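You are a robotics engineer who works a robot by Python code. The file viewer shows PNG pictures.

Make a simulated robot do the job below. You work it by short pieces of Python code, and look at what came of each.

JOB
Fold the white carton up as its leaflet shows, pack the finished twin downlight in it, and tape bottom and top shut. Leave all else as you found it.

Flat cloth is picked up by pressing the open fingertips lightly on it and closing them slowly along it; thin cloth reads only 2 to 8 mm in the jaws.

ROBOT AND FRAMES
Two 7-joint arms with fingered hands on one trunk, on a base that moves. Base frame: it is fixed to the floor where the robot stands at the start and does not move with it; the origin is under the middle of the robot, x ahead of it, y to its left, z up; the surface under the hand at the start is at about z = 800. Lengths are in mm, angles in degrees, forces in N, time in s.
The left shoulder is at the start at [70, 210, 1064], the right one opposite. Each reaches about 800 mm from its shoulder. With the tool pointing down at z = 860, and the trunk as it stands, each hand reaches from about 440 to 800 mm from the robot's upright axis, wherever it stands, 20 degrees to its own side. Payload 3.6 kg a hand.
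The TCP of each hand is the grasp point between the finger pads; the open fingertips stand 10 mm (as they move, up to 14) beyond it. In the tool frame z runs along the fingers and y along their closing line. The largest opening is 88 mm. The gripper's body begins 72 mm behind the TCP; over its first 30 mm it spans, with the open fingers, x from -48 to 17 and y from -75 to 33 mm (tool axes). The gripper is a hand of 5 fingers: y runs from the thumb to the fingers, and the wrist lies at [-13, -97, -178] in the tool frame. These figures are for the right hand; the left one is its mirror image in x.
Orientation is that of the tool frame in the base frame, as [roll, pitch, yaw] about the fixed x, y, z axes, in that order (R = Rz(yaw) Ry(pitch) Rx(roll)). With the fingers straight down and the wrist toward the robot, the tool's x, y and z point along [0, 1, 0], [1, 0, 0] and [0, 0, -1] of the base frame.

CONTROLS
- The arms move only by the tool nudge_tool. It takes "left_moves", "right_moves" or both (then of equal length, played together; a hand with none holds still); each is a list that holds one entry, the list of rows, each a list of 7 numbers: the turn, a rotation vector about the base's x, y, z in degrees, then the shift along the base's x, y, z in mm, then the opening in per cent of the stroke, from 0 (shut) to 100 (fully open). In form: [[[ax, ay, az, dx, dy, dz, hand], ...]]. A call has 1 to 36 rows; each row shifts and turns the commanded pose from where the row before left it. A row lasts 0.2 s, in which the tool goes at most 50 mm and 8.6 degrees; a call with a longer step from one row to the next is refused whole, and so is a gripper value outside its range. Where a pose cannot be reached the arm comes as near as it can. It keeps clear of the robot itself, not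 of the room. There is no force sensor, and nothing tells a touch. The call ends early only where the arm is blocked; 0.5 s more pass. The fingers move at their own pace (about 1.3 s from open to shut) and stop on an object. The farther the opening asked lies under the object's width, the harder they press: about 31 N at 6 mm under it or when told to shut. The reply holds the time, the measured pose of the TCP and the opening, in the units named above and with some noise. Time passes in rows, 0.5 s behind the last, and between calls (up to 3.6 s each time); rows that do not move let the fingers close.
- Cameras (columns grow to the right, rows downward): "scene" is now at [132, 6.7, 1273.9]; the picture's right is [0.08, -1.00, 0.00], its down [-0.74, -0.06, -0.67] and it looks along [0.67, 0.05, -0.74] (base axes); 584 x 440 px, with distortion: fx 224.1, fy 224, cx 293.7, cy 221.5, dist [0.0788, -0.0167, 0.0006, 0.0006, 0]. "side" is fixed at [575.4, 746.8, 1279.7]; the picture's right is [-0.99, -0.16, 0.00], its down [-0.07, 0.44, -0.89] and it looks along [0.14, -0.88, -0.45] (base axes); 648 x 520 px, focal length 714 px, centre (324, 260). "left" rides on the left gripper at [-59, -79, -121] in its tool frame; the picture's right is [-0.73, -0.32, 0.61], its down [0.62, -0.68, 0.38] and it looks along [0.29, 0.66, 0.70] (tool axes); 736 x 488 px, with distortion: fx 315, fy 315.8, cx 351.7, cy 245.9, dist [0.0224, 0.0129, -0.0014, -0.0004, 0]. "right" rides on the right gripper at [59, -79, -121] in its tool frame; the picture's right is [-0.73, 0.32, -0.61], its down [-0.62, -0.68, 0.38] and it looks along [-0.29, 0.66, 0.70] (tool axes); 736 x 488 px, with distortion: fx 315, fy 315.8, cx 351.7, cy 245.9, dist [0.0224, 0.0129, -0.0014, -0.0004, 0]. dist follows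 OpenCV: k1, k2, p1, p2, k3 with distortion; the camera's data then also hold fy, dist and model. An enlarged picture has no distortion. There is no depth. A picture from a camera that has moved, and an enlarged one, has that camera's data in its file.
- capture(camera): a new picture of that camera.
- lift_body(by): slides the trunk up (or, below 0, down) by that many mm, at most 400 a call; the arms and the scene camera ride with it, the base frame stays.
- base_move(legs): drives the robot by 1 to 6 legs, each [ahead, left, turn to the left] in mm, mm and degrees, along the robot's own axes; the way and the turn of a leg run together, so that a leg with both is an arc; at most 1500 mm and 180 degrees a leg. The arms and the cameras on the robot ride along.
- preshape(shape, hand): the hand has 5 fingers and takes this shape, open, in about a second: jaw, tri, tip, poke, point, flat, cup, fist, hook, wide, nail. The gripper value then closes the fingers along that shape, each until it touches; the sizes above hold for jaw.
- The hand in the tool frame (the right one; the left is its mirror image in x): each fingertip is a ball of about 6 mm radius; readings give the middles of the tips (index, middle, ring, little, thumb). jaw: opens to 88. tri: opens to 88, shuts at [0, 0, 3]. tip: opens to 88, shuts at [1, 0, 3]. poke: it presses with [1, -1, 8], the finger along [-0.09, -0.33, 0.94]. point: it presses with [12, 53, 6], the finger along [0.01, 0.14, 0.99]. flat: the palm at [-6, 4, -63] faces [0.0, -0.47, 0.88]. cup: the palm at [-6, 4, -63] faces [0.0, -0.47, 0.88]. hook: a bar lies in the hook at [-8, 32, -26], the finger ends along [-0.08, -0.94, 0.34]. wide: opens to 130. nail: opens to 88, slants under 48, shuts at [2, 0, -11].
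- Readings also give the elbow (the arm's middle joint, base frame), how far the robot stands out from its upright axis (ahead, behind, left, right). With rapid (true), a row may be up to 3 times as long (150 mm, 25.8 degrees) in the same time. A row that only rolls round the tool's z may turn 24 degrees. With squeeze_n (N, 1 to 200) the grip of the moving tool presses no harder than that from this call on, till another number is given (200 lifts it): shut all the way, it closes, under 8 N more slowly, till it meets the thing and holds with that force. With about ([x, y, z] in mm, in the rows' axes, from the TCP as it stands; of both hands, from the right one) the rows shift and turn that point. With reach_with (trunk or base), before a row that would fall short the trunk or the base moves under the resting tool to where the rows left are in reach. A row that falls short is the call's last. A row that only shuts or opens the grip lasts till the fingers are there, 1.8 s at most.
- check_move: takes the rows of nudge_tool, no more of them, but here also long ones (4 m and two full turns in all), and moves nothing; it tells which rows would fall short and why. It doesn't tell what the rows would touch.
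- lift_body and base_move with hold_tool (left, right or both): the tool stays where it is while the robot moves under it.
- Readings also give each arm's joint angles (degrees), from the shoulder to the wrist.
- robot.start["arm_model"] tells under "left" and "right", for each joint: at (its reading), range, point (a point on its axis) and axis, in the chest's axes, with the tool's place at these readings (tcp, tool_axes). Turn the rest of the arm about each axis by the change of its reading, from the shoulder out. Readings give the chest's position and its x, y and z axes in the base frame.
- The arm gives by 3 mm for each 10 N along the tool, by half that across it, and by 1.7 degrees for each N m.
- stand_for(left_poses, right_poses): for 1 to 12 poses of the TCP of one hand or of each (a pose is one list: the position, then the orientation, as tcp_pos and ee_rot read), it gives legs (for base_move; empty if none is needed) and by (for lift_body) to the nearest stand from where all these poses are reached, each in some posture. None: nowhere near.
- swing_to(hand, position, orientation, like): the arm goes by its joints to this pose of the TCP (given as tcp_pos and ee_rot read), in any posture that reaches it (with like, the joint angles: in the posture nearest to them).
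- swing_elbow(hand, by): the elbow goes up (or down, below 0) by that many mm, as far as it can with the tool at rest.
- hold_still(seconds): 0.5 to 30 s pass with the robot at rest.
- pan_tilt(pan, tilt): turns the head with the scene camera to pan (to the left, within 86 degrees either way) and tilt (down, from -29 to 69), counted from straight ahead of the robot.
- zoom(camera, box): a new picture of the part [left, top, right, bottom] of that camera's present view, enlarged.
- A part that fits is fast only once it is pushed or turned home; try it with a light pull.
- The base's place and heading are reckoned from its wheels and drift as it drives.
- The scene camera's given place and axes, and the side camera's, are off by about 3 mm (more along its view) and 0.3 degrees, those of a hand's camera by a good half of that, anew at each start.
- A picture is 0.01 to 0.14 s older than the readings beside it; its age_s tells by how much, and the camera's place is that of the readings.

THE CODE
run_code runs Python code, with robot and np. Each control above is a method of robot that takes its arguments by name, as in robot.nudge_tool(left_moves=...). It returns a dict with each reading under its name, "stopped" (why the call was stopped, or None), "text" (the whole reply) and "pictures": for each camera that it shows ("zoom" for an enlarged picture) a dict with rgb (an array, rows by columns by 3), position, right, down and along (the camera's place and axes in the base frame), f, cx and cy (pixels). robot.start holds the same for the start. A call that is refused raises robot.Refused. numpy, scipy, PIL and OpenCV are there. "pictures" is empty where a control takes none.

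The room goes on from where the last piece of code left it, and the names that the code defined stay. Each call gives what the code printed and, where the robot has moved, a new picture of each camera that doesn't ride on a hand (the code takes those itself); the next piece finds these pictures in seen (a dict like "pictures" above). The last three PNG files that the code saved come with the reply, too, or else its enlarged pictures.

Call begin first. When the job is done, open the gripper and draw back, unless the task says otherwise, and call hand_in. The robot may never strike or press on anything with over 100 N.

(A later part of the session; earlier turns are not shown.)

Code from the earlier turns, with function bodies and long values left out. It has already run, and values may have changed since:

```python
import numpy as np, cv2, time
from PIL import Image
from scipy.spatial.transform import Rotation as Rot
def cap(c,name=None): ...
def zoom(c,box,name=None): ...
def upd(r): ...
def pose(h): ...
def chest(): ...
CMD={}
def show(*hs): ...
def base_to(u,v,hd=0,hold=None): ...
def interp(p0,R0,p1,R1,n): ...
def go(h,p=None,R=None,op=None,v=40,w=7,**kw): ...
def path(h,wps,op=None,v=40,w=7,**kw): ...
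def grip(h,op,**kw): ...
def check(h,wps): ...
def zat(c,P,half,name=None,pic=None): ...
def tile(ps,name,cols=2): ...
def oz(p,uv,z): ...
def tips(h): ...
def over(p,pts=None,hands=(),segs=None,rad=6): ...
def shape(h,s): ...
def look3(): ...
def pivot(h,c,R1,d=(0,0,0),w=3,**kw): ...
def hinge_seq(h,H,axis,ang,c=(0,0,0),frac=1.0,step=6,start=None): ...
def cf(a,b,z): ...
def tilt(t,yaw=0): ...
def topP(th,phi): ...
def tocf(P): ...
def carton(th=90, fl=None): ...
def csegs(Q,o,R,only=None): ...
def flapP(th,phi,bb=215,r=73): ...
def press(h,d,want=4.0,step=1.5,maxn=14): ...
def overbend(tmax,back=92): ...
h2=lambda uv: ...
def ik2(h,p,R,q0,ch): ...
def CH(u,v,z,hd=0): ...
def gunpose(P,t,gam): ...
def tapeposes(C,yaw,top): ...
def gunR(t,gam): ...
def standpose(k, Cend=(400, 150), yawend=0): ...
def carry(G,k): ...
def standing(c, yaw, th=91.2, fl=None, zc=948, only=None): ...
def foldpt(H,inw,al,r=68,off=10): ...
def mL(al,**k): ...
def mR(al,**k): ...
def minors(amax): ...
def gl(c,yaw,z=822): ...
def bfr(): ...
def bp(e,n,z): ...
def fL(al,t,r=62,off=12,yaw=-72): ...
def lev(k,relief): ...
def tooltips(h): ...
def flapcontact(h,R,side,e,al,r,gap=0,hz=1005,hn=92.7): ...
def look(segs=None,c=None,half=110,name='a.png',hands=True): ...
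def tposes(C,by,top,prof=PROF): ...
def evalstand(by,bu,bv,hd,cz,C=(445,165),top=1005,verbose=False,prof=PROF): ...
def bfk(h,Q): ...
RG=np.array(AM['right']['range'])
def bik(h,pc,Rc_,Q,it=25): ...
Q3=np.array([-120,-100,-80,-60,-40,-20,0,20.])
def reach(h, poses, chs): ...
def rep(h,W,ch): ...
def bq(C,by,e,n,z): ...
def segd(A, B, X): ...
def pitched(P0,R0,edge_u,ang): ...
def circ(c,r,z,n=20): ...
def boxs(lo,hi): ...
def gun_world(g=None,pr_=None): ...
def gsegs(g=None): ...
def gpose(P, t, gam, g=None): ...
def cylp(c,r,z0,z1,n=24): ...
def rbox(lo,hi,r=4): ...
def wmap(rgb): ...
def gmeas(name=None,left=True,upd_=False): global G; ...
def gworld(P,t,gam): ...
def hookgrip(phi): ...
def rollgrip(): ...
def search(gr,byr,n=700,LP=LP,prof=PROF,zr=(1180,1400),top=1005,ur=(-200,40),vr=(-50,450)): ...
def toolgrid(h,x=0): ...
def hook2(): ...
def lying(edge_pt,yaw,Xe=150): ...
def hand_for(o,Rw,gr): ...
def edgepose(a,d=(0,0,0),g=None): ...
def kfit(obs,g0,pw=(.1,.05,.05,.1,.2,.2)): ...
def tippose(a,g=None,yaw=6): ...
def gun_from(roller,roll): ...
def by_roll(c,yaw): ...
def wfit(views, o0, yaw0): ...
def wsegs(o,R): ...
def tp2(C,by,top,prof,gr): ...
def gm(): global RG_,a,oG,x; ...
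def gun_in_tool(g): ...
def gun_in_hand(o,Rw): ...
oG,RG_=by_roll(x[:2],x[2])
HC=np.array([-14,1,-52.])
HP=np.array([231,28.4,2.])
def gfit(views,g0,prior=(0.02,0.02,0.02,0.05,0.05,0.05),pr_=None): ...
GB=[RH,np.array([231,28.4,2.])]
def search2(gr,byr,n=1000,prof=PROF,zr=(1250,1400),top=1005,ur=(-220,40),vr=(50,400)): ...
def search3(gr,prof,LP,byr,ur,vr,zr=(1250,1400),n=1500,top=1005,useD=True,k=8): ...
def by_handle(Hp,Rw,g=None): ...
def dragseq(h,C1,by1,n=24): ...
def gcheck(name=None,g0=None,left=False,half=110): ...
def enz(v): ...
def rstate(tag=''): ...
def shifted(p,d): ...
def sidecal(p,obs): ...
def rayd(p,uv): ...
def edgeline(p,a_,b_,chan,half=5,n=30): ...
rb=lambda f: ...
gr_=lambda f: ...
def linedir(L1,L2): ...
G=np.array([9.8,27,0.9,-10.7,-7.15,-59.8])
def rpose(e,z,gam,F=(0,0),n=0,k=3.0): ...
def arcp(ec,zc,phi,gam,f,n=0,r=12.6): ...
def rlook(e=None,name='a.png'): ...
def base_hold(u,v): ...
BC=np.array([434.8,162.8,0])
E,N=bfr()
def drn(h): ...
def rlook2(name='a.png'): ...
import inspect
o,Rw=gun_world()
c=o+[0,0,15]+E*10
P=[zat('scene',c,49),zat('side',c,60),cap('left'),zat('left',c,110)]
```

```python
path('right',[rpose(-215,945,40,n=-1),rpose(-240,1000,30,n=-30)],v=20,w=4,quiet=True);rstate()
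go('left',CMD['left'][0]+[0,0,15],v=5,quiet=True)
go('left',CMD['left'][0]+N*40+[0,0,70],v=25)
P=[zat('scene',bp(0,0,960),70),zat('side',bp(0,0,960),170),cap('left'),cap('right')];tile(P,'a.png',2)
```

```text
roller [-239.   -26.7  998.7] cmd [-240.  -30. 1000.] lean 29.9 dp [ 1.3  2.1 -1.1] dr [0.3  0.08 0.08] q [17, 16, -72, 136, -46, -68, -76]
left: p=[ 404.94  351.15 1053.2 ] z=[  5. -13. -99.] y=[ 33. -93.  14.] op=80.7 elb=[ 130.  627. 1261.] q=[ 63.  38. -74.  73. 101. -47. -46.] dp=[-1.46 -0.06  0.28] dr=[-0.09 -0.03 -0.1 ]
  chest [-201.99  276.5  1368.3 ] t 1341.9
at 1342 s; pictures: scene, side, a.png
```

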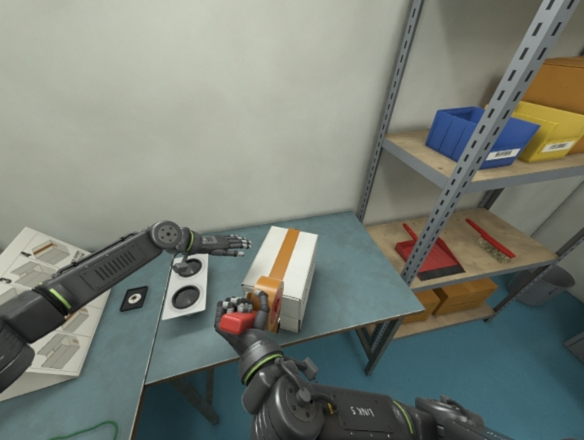

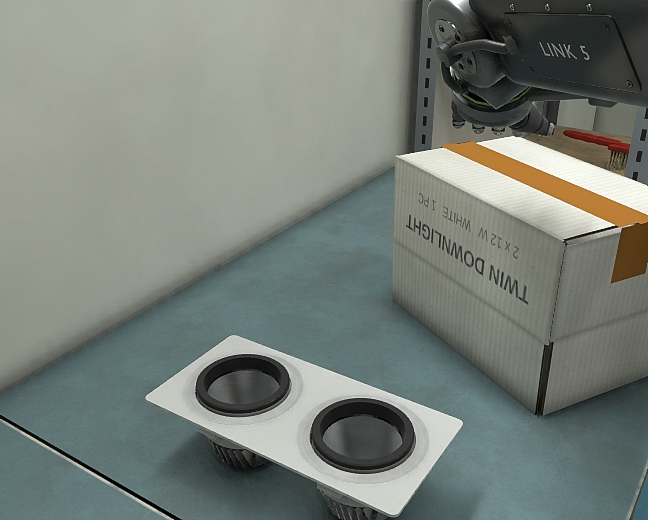

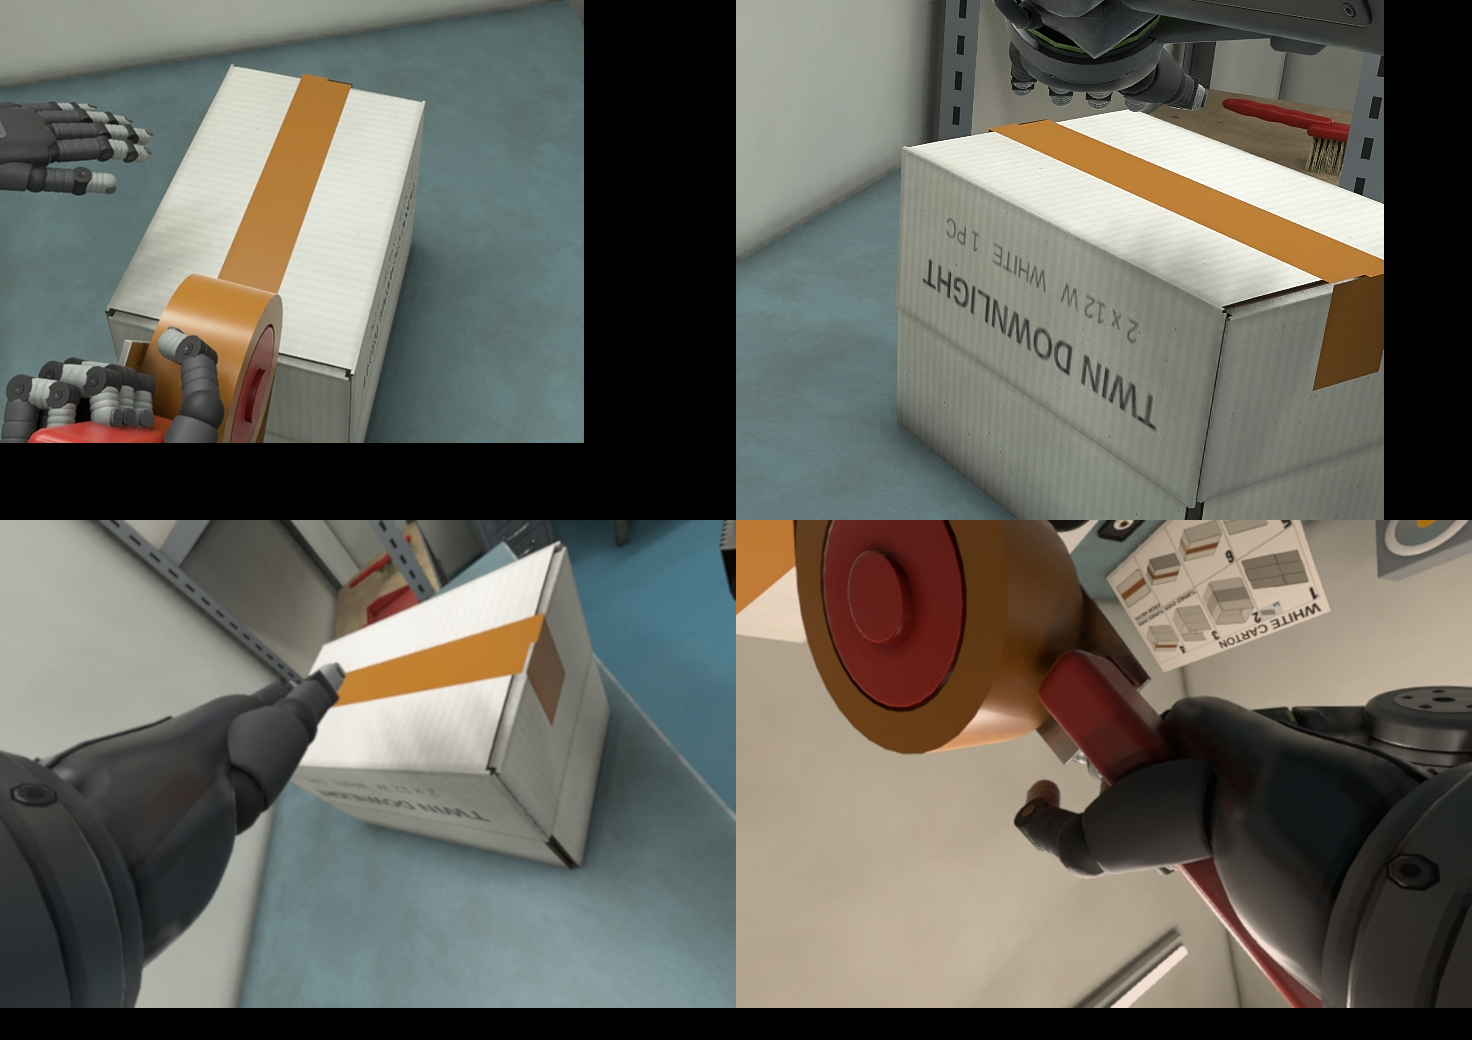

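```python
p=zoom('right',[350,0,610,172]);Image.fromarray(p['rgb'][::-1,::-1]).save('a.png')
robot.pan_tilt(pan=45,tilt=35);p=cap('scene');Image.fromarray(p['rgb']).save('b.png')
z=zat('scene',np.array([520,880,930]),75);Image.fromarray(z['rgb']).resize((1168,880),Image.LANCZOS).save('c.png')
```

```text
at 1344 s; pictures: scene, side, a.png, b.png, c.png
```

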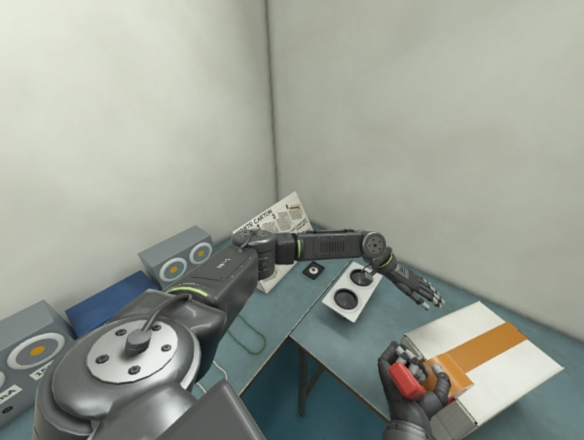

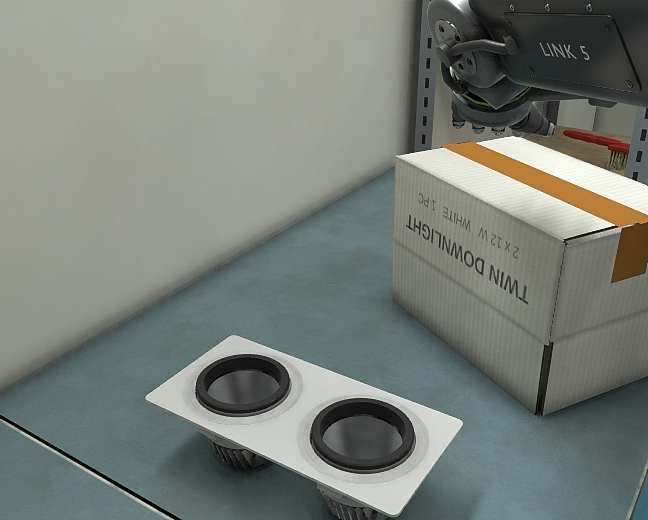

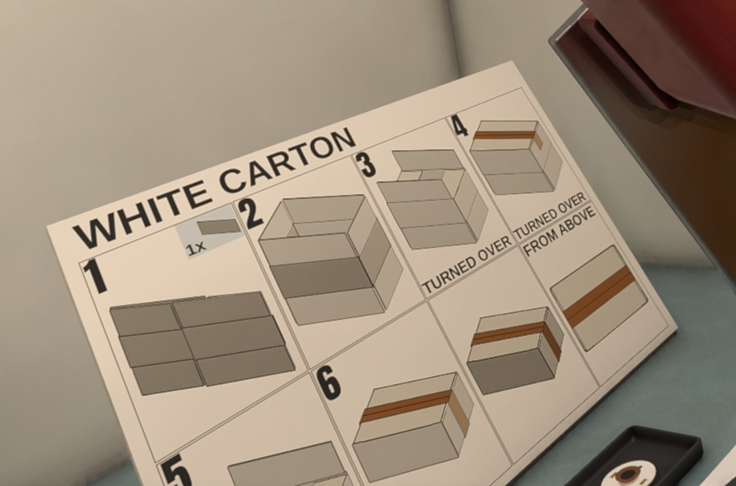

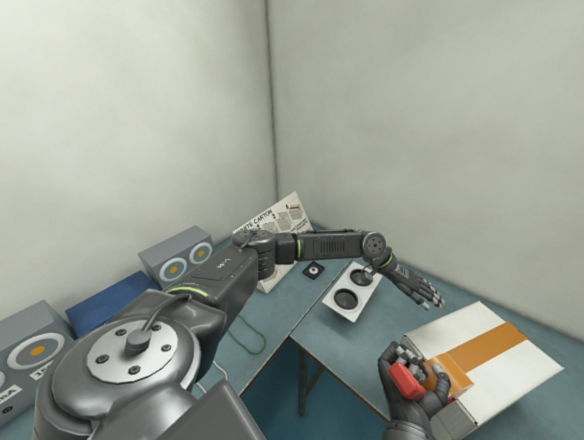

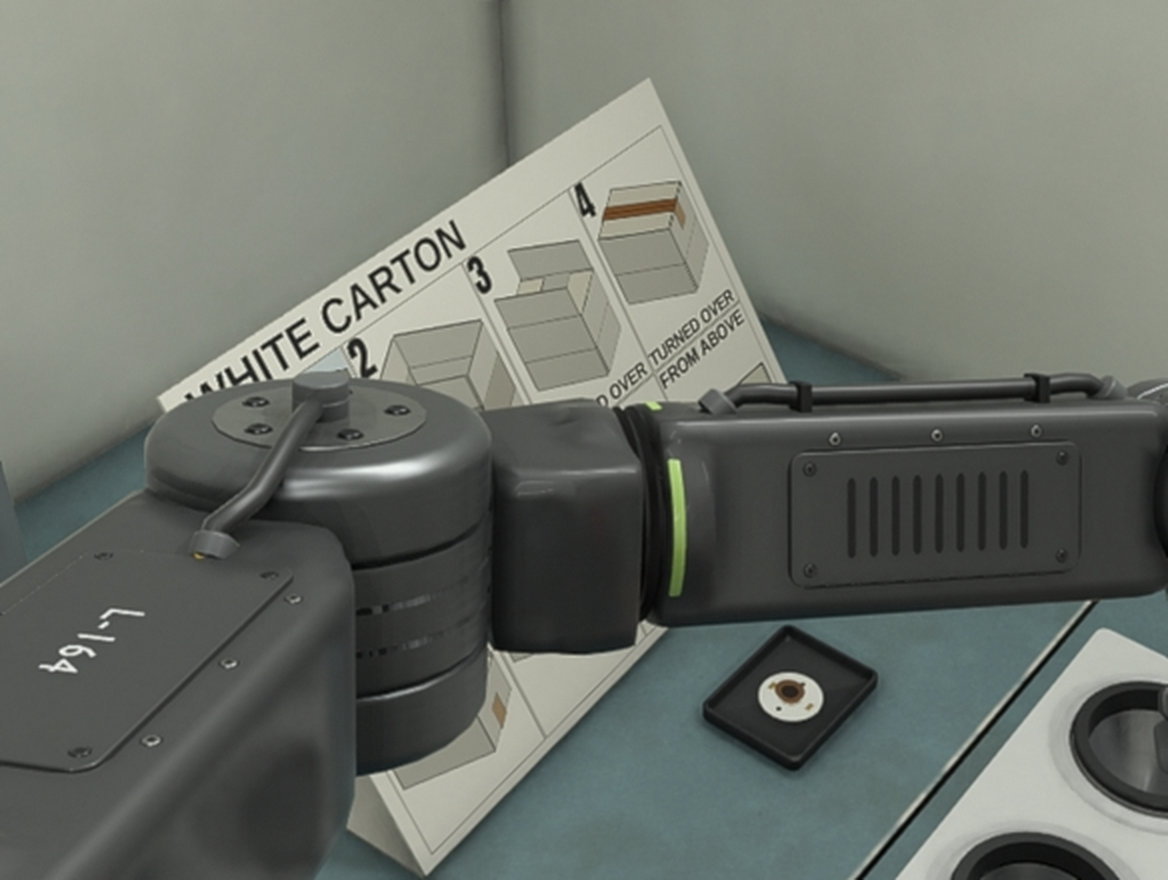

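```python
robot.pan_tilt(pan=-8,tilt=45)
print(oG,RG_, GB, G, HC, HP)
```

```text
[ 399.6 -210.8  829. ] [[-0.98  0.2   0.  ]
 [ 0.2   0.98  0.  ]
 [ 0.    0.   -1.  ]] [array([[-1.  ,  0.  ,  0.  ],
       [ 0.  , -0.47,  0.88],
       [ 0.  ,  0.88,  0.47]]), array([231. ,  28.4,   2. ])] [  9.8   27.     0.9  -10.7   -7.15 -59.8 ] [-14.   1. -52.] [231.   28.4   2. ]
at 1345 s; pictures: scene, side
```

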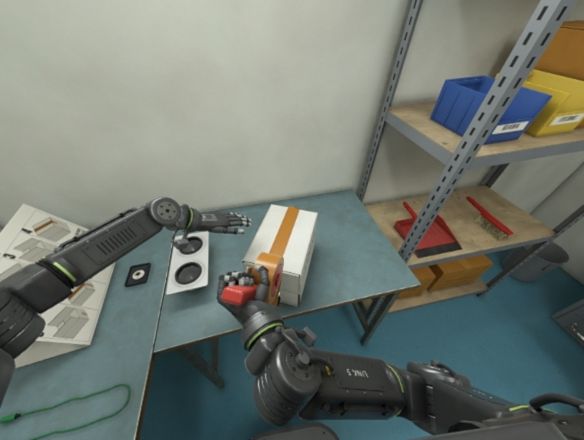

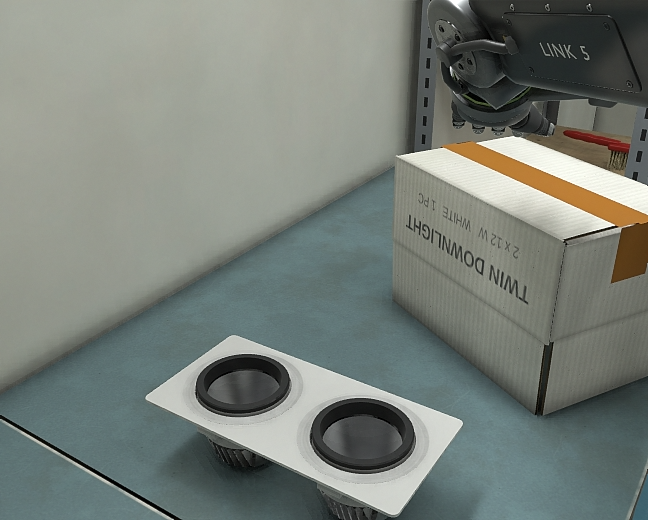

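```python
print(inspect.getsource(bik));print(RG,Q3)
AM=robot.start['arm_model']['right'];print(AM)
gcheck('a.png')
oP,RP_=lying((252.5,-145),174,160)
pP,RPk=hand_for(oP,RP_,gun_in_tool(G));print(pP,RPk.round(2))
rep('right',[(pP+[0,0,dz],RPk) for dz in (100,0)]+[(pP-RPk[:,2]*110,RPk)],CH(-80,249,1330,-7))
p0,R0=CMD['right'];print(p0,Rot.from_matrix(RPk@R0.T).as_rotvec(degrees=True))
tg=(pP+[-130,27,110],RPk)
rep('right',interp(p0,R0,*tg,6),chest())
for p,R in interp(p0,R0,*tg,6):
    o,Rw=gun_world(None,(p,R));print(o.round(),enz(o-BC).round(),enz(o+Rw@[105.6,57.6,0]-BC).round())
```

```text
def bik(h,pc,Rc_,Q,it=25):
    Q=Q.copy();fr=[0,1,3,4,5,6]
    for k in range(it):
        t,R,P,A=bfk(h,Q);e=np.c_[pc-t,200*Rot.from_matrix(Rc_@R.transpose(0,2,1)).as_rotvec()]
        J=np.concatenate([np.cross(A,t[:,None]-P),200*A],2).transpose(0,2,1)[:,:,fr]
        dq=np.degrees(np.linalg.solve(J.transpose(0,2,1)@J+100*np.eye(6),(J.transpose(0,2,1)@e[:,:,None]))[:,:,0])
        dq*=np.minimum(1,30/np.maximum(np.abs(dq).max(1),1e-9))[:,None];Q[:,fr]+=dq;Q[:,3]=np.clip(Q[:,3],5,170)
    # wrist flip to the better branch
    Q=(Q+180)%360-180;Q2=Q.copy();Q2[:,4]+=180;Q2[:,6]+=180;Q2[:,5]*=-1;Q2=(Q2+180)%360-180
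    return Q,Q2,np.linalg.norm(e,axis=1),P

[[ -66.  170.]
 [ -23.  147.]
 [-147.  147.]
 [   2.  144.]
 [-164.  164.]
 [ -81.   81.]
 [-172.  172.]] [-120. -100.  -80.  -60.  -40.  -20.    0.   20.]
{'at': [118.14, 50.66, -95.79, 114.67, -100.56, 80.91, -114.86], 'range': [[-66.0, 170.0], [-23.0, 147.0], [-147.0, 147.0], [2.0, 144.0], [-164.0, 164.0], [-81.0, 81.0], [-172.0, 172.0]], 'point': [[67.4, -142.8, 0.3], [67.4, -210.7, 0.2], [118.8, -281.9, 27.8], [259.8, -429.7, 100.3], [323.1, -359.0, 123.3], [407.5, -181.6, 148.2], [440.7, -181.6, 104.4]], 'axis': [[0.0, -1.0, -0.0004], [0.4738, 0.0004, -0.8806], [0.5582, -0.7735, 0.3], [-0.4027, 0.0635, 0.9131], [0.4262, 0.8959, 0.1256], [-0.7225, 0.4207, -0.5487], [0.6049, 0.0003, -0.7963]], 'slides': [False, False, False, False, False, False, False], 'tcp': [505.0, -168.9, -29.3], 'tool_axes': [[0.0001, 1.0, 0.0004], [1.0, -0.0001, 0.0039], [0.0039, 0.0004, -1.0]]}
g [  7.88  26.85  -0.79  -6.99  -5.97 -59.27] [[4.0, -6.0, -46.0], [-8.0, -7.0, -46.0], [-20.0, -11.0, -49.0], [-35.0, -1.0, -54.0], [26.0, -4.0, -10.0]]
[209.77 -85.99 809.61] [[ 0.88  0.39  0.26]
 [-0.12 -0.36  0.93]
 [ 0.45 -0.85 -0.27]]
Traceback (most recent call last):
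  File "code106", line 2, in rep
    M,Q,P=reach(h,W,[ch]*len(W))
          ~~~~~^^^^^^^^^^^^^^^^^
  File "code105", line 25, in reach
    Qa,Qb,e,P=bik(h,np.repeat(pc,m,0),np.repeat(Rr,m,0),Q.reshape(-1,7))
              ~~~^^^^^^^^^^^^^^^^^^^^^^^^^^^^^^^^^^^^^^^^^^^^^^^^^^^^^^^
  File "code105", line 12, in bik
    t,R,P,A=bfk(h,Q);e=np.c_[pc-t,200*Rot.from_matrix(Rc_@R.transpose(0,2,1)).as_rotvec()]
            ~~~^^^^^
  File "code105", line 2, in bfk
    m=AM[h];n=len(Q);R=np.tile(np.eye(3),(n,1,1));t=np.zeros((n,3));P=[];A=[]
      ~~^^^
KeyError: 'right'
at 1345 s; pictures: a.png
```

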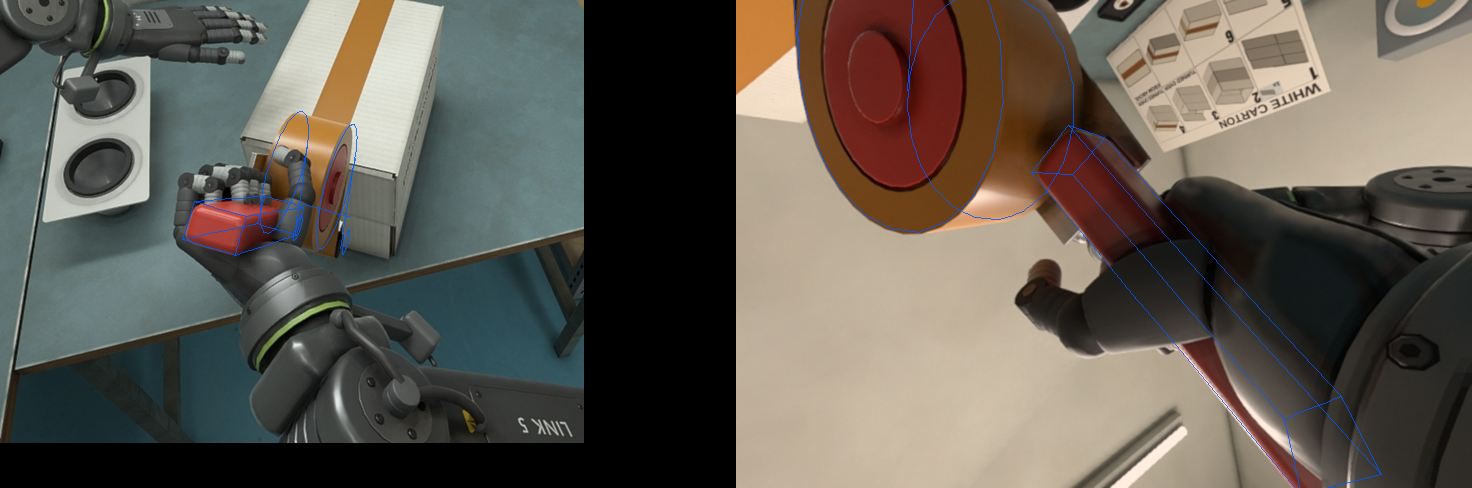

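```python
AM=robot.start['arm_model']
oP,RP_=lying((252.5,-145),177,159)
pP,RPk=hand_for(oP,RP_,gun_in_tool(G));print(pP,RPk.round(2))
print([ (pP+RPk@np.array(t)).round() for t in ([5,49,2],[-9,50,3],[0,-50,1],[20,62,9],[20,40,-40])])
rep('right',[(pP+[0,0,dz],RPk) for dz in (100,0)]+[(pP-RPk[:,2]*110,RPk)],CH(-80,249,1330,-7))
p0,R0=CMD['right'];print(p0,Rot.from_matrix(RPk@R0.T).as_rotvec(degrees=True))
tg=(pP+[-130,27,110],RPk)
rep('right',interp(p0,R0,*tg,6),chest())
for p,R in interp(p0,R0,*tg,6):
    o,Rw=gun_world(None,(p,R));print(o.round(),enz(o-BC).round(),enz(o+Rw@[105.6,57.6,0]-BC).round())
check('right',interp(p0,R0,*tg,3))
```

```text
[205.74 -88.25 809.61] [[ 0.89  0.41  0.21]
 [-0.07 -0.34  0.94]
 [ 0.45 -0.85 -0.27]]
[array([ 231., -103.,  770.]), array([ 219., -102.,  762.]), array([186., -71., 852.]), array([ 251., -102.,  764.]), array([ 231., -141.,  795.])]
[206. -88. 910.] 39 [ -27.   74.  -20.  102.  -56.   27. -132.] wr [ 117. -222. 1034.] el [ -92. -257. 1236.]
[206. -88. 810.] 41 [-17.  51. -20.  80. 110. -40.  40.] wr [ 117. -222.  934.] el [ -99. -195. 1130.]
[ 182. -192.  839.] 31 [-16.  61. -20.  68. 131. -50.  24.] wr [  94. -325.  964.] el [ -89. -227. 1170.]
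[ 188.35  280.2  1222.02] [-93.87 -24.54  65.36]
[ 170.  223. 1172.] 2 [ -18.   23.  -40.  142.  -21.  -31. -120.] wr [ -20.  151. 1174.] el [-229.  -34. 1085.]
[ 151.  166. 1121.] 6 [ -15.   52.  -40.  138.  -34.  -19. -100.] wr [ -22.   61. 1135.] el [-205. -166. 1166.]
[ 132.  109. 1071.] 14 [-16.  69. -40. 130. -89.  -9. -50.] wr [ -20.  -20. 1105.] el [-191. -216. 1240.]
[ 113.   53. 1020.] 24 [ -32.   69.  -20.  120.  -30.   13. -125.] wr [ -16.  -91. 1082.] el [-217. -218. 1253.]
[ 95.  -4. 970.] 34 [ -32.   72.  -20.  109.  -37.   21. -134.] wr [ -13. -149. 1063.] el [-208. -225. 1268.]
[ 76. -61. 920.] 34 [-30.  71. -20.  98. 130. -26.  39.] wr [ -13. -195. 1044.] el [-208. -222. 1260.]
[216. 139. 968.] [-182. -123.  968.] [-210. -101. 1083.]
[231.  42. 951.] [-125. -201.  951.] [-179. -165. 1052.]
[249. -36. 945.] [ -72. -263.  945.] [-151. -220. 1025.]
[265. -95. 945.] [ -30. -307.  945.] [-130. -267.  999.]
[ 277. -134.  945.] [  -2. -336.  945.] [-116. -308.  971.]
[ 280. -155.  939.] [  10. -353.  939.] [-110. -345.  939.]
right every row is in reach
right fingertips at the last pose, as now bent (base frame): [[21.0, -122.0, 939.0], [11.0, -116.0, 934.0], [-2.0, -110.0, 932.0], [-14.0, -112.0, 920.0], [59.0, -104.0, 937.0]]
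at 1345 s; pictures: scene, side
```

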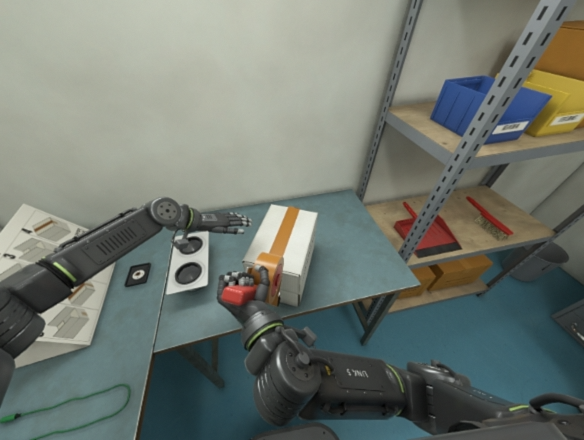

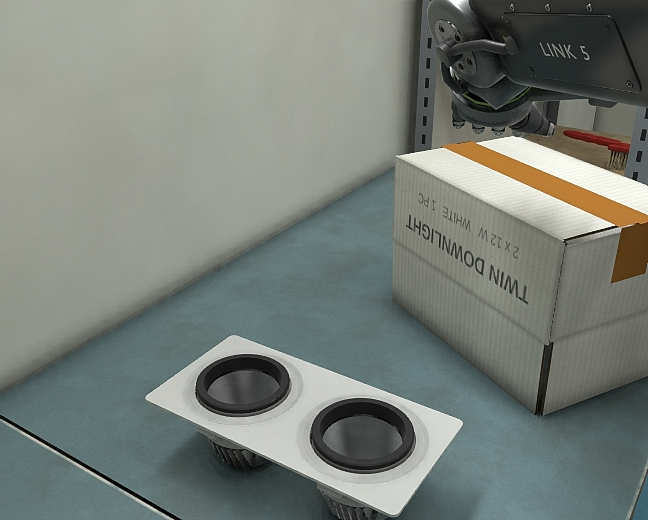

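```python
W=interp(p0,R0,*tg,6)
W=[(W[0][0]+[-6,-25,15],W[0][1]),(W[1][0]+[0,-15,10],W[1][1])]+W[2:]
path('right',W,v=25,w=6)
P=[cap('scene'),cap('right')];tile([over(p,segs=gsegs()) for p in P],'a.png',2)
```

```text
STOP/NOTE: None [] {'right hand out of reach, approached as far as the arm can': 'row 4 (row 4: joint 4 at its end (1 is at the shoulder); short by 24.0 mm and 5.0 degrees)'}
right: p=[ 172.78  219.08 1192.8 ] z=[92.  2. 40.] y=[ 27.  71. -65.] op=0.0 elb=[ -91. -119. 1129.] q=[ 16.  40. -72. 144. -43. -56. -75.] dp=[ 97.04 280.33 273.19] dr=[ 82.75  21.7  -57.21]
  chest [-202.24  275.84 1368.3 ] t 1347.5
Traceback (most recent call last):
  File "code213", line 3, in <module>
    path('right',W,v=25,w=6)
    ~~~~^^^^^^^^^^^^^^^^^^^^
  File "code8", line 37, in path
    return play({h:mkseq(h,wps,v,w)},None if op is None else {h:op},**kw)
  File "code25", line 17, in play
    sync(*seqs);raise RuntimeError('stopped or off course')
                ^^^^^^^^^^^^^^^^^^^^^^^^^^^^^^^^^^^^^^^^^^^
RuntimeError: stopped or off course
at 1348 s; pictures: scene, side
```

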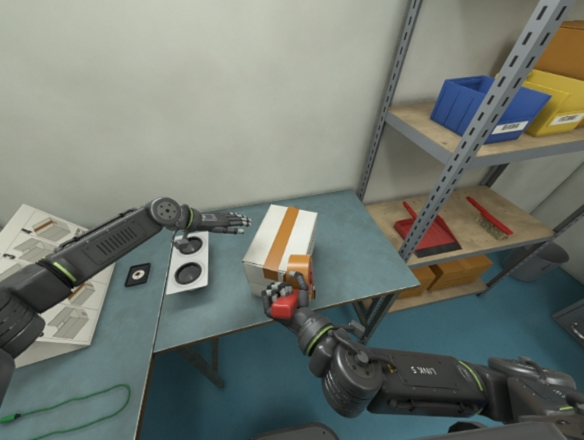

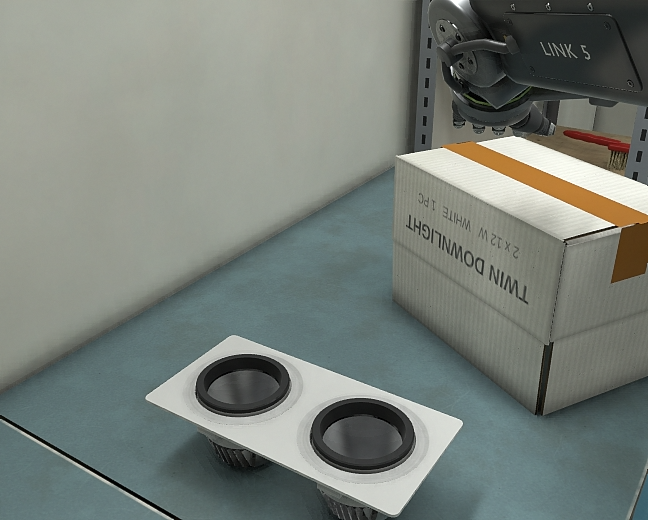

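```python
p0,R0=CMD['right'];W=interp(p0,R0,*tg,5)
W=[(W[0][0]+[6,0,-10],W[0][1]),(W[1][0]+[10,0,-5],W[1][1])]+W[2:]
for p,R in [(p0,R0)]+W:
    o,Rw=gun_world(None,(p,R));print(o.round(),enz(o-BC).round(),enz(o+Rw@[105.6,57.6,0]-BC).round())
r=check('right',W)
if 'every row' in r['text']:
    path('right',W,v=25,w=6)
P=[cap('scene'),cap('right')];tile([over(p,segs=gsegs()) for p in P],'a.png',2)
```

```text
[212. 149. 982.] [-191. -116.  982.] [-211. -100. 1100.]
[232.  47. 949.] [-126. -197.  949.] [-174. -163. 1054.]
[255. -36. 944.] [ -67. -260.  944.] [-142. -217. 1028.]
[263. -97. 947.] [ -31. -310.  947.] [-129. -270. 1004.]
[ 276. -136.  946.] [  -1. -338.  946.] [-115. -310.  974.]
[ 280. -155.  939.] [  10. -353.  939.] [-110. -345.  939.]
right every row is in reach
right fingertips at the last pose, as now bent (base frame): [[19.0, -120.0, 941.0], [9.0, -114.0, 936.0], [-2.0, -110.0, 935.0], [-15.0, -112.0, 921.0], [57.0, -104.0, 939.0]]
right: p=[ 73.89 -62.94 919.6 ] z=[ 21.  94. -28.] y=[ 40. -34. -85.] op=0.0 elb=[-131. -242. 1312.] q=[  50.   81. -117.   99. -165.  -18.  -13.] dp=[-1.84 -1.69 -0.01] dr=[-0.21  0.56  0.04]
  chest [-203.73  273.52 1369.3 ] t 1352.2
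at 1352 s; pictures: scene, side, a.png
```

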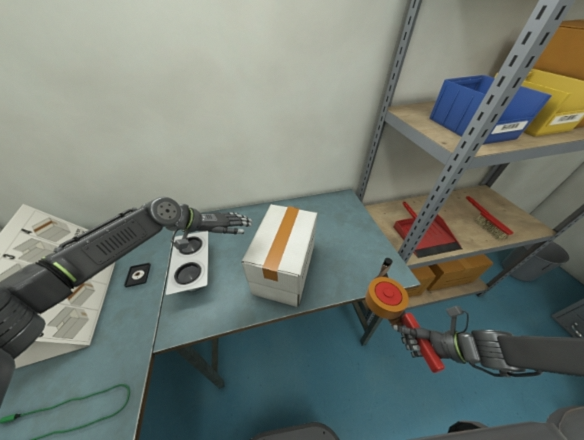

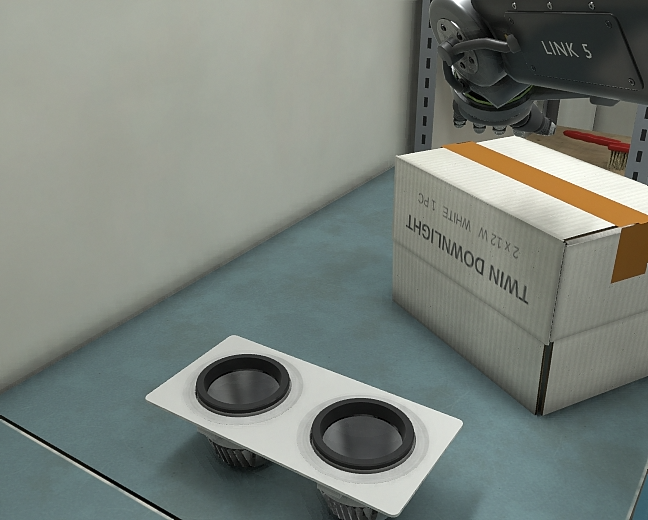

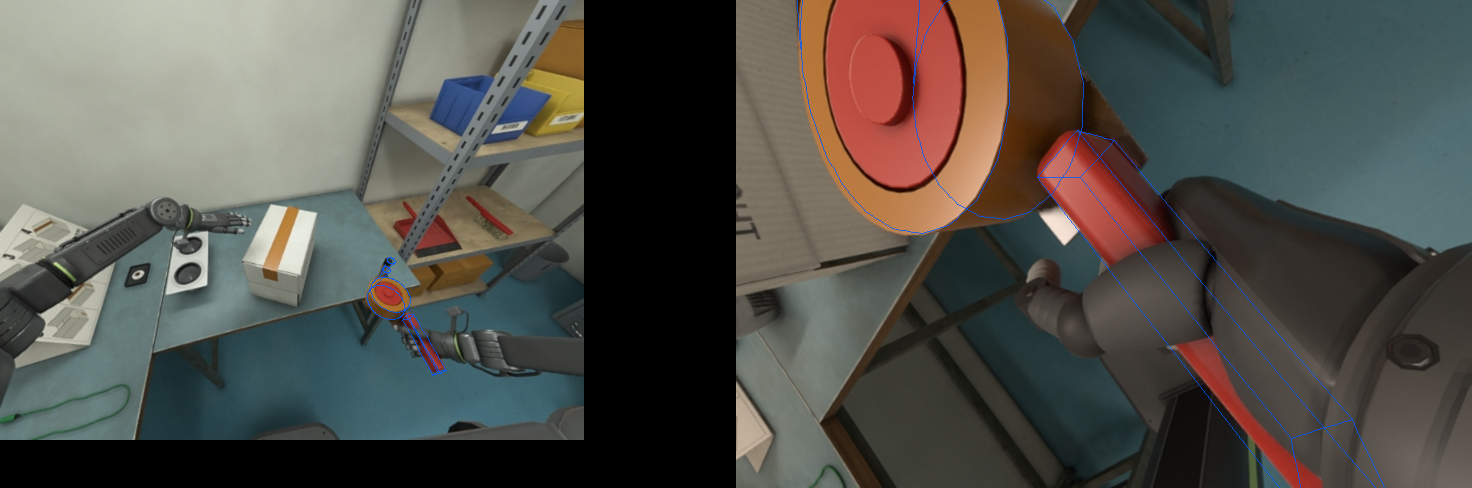

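```python
print(robot.check_move(right_moves=[[[0,0,0,0,0,-100,0]]])['text'])
r=upd(robot.swing_elbow(hand='right',by=-70));show('right')
go('left',CMD['left'][0]+[-60,30,70],v=25)
base_to(-85,255,-4.7);show('right','left')
robot.pan_tilt(pan=-30,tilt=50)
g=gcheck('a.png',half=80)
```

```text
every row is in reach
right fingertips at the last pose, as now bent (base frame): [[19.0, -120.0, 840.0], [9.0, -114.0, 835.0], [-3.0, -110.0, 834.0], [-16.0, -112.0, 821.0], [57.0, -103.0, 838.0]]
right: p=[ 74.15 -62.28 919.5 ] z=[ 21.  94. -27.] y=[ 40. -34. -85.] op=0.0 elb=[-132. -242. 1312.] q=[  50.   81. -116.   99. -164.  -19.  -14.] dp=[-1.59 -1.03 -0.11] dr=[-0.14  0.35  0.18]
  chest [-203.82  273.48 1369.3 ] t 1353.0
left: p=[ 346.98  381.57 1124.3 ] z=[  5. -13. -99.] y=[ 33. -93.  14.] op=80.7 elb=[  93.  691. 1293.] q=[ 66.  53. -72.  96.  98. -50. -33.] dp=[0.58 0.36 1.38] dr=[-0.09 -0.03 -0.1 ]
  chest [-203.98  273.85 1369.3 ] t 1355.1
base [-82.36 256.7    0.  ] -4.699999999999999 None
right: p=[198.9  -81.53 920.3 ] z=[ 21.  94. -27.] y=[ 41. -34. -85.] op=0.0 elb=[  -4. -262. 1310.] q=[  50.   81. -116.   99. -164.  -19.  -14.] dp=[0. 0. 0.] dr=[0. 0. 0.]
left: p=[ 468.52  362.63 1123.2 ] z=[  5. -13. -99.] y=[ 33. -93.  14.] op=80.7 elb=[ 215.  670. 1291.] q=[ 66.  53. -72.  96.  98. -50. -33.] dp=[0. 0. 0.] dr=[0. 0. 0.]
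  chest [ -79.12  252.89 1369.3 ] t 1357.3
g [  7.55  28.51  -0.29  -6.68  -5.36 -60.29] [[5.0, -6.0, -46.0], [-8.0, -7.0, -46.0], [-22.0, -10.0, -49.0], [-35.0, -1.0, -55.0], [25.0, -4.0, -10.0]]
at 1359 s; pictures: scene, side, a.png
```

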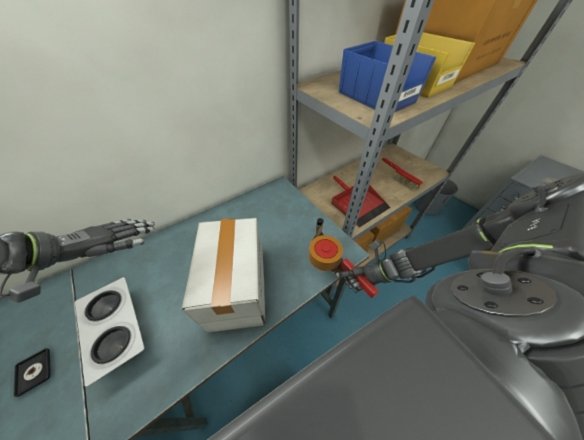

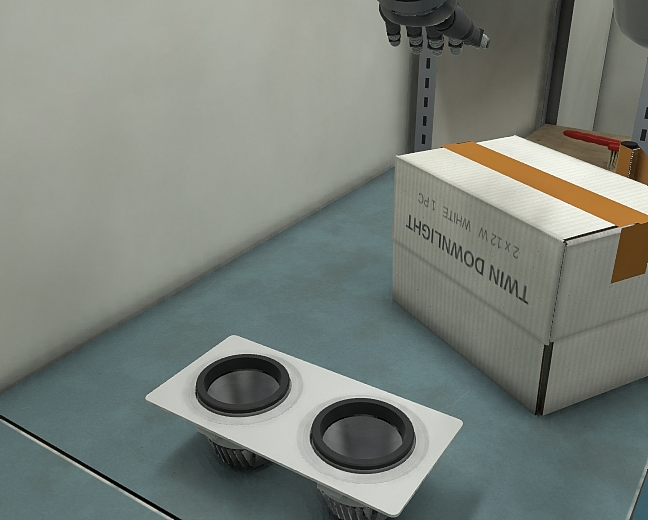

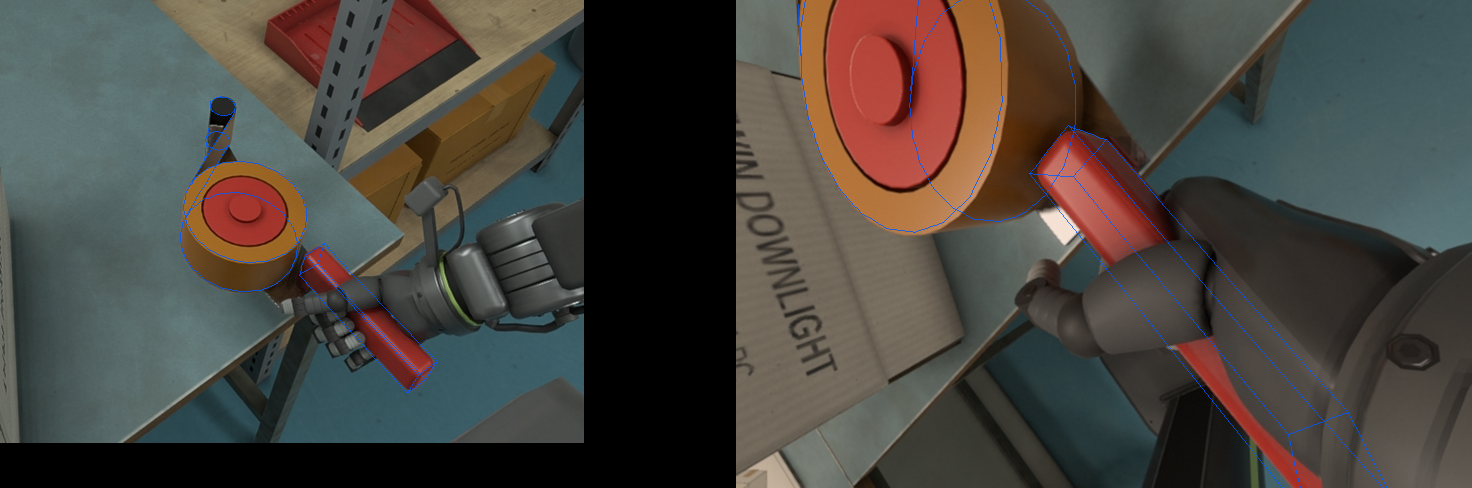

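```python
o,Rw=gun_world();a=zat('scene',o+Rw@[130,20,0],80)
print(oz(a,(120,441),800.5),oz(a,(260,338),800.5),oz(a,(401,235),800.5))
Image.fromarray(a['rgb']).resize((1168,880),Image.LANCZOS).save('b.png')
Gm=(G+g)/2;print(Gm)
oP,RP_=lying((252.5,-145),177,159)
pP,RPk=hand_for(oP,RP_,gun_in_tool(Gm))
go('right',pP+[0,0,40],RPk,v=15)
```

```text
[248.07  61.91 800.5 ] [ 251.42 -107.99  800.5 ] [ 254.77 -310.03  800.5 ]
[  8.67  27.76   0.31  -8.69  -6.25 -60.04]
right: p=[204.24 -87.79 847.  ] z=[ 23.  93. -28.] y=[ 41. -35. -84.] op=0.0 elb=[  26. -242. 1252.] q=[  40.   68. -114.   81. -146.  -26.  -29.] dp=[-0.44  0.45 -1.76] dr=[0.13 0.05 0.16]
  chest [ -78.31  253.04 1368.9 ] t 1360.8
at 1361 s; pictures: scene, side, b.png
```

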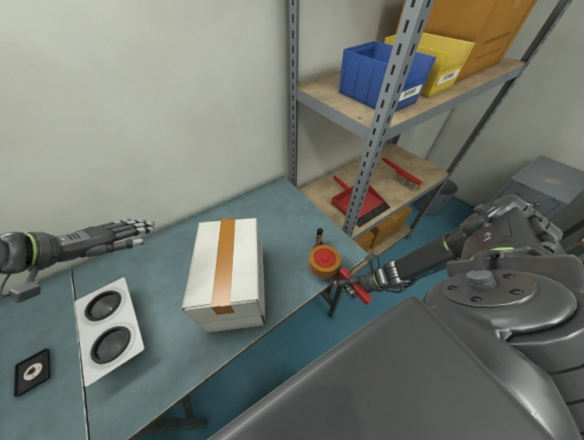

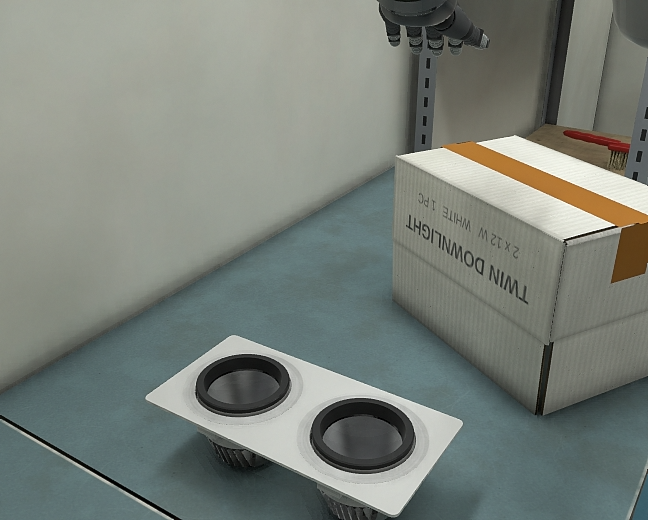

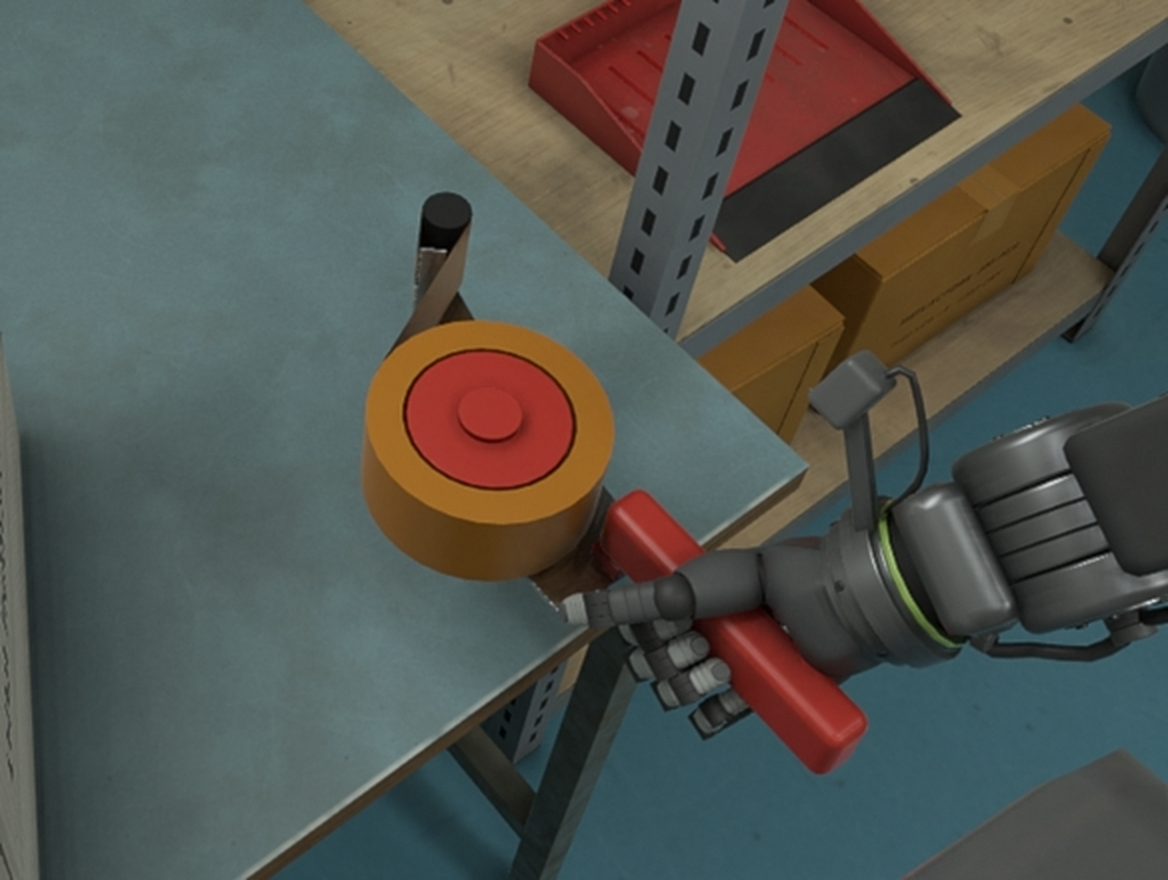

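```python
for dz in (16,10,6,3,0):
    go('right',pP+[0,0,dz],RPk,v=5,quiet=True);p,R=pose('right');dr=Rot.from_matrix(R@RPk.T).as_rotvec(degrees=True);o,Rw=gun_world(Gm)
    print(dz,(p-CMD['right'][0]).round(1),dr.round(2),o.round(1))
    if np.linalg.norm(dr)>1.3: break
o,Rw=gun_world();P=[zat('scene',o+Rw@[130,20,0],60),cap('right')];tile(P,'a.png',2)
```

```text
16 [ 1.9 -0.  -2.1] [0.32 0.24 0.15] [ 412.  -181.3  841.6]
10 [ 2.3  0.2 -1.4] [0.32 0.24 0.15] [ 412.4 -181.   836.3]
6 [ 0.2 -1.2 -0.1] [0.31 0.14 0.15] [ 410.3 -182.5  833.9]
3 [ 0.7 -0.7 -0.1] [0.31 0.14 0.15] [ 410.8 -181.9  830.9]
0 [ 1.  -0.5 -0.2] [-0.01 -0.44  0.01] [ 410.6 -182.1  830.4]
at 1365 s; pictures: scene, side, a.png
```

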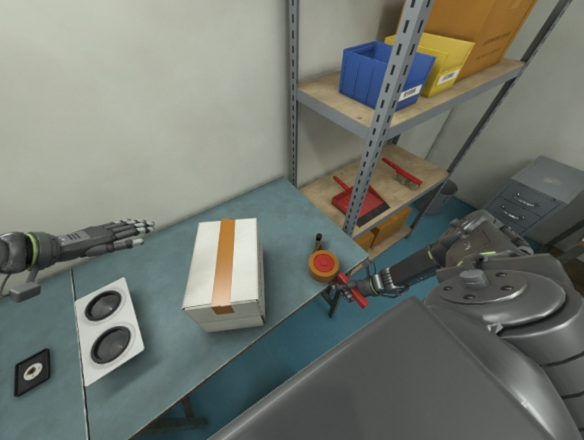

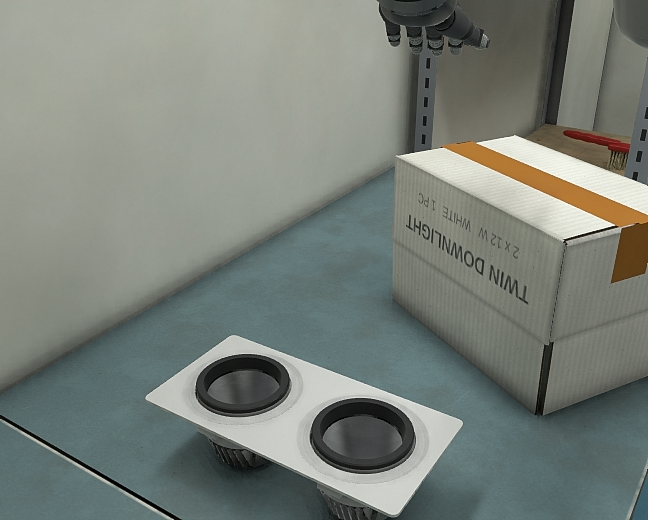

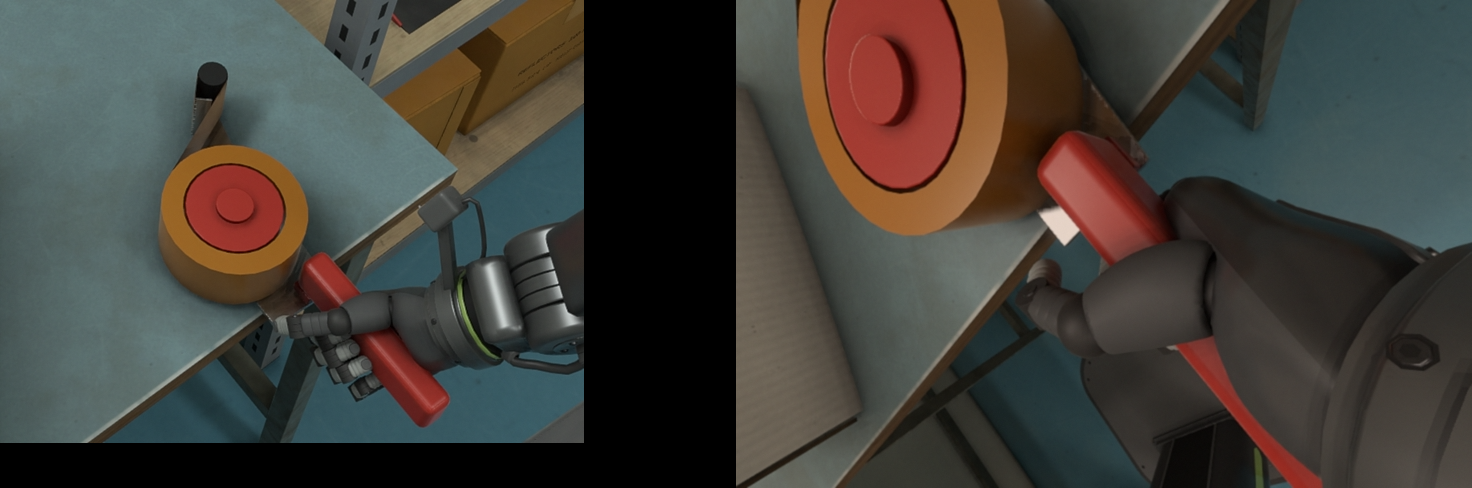

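```python
go('right',pP+[0,0,-1],RPk,v=5,quiet=True)
shape('right','jaw');grip('right',100)
o,Rw=gun_world();P=[zat('scene',o+Rw@[130,20,0],60),cap('right')];tile(P,'a.png',2);print(tips('right').round())
```

```text
right: p=[205.46 -88.56 806.2 ] z=[ 23.  93. -29.] y=[ 41. -36. -84.] op=81.5 elb=[  40. -220. 1216.] q=[  35.   60. -113.   70. -144.  -30.  -30.] dp=[ 0.79 -0.32 -1.56] dr=[-0.13  0.18  0.02]
  chest [ -79.17  253.74 1369.1 ] t 1368.3
[[ 230. -103.  767.]
 [ 219. -103.  759.]
 [ 206. -104.  753.]
 [ 189. -118.  754.]
 [ 185.  -69.  845.]]
at 1368 s; pictures: scene, side, a.png
```

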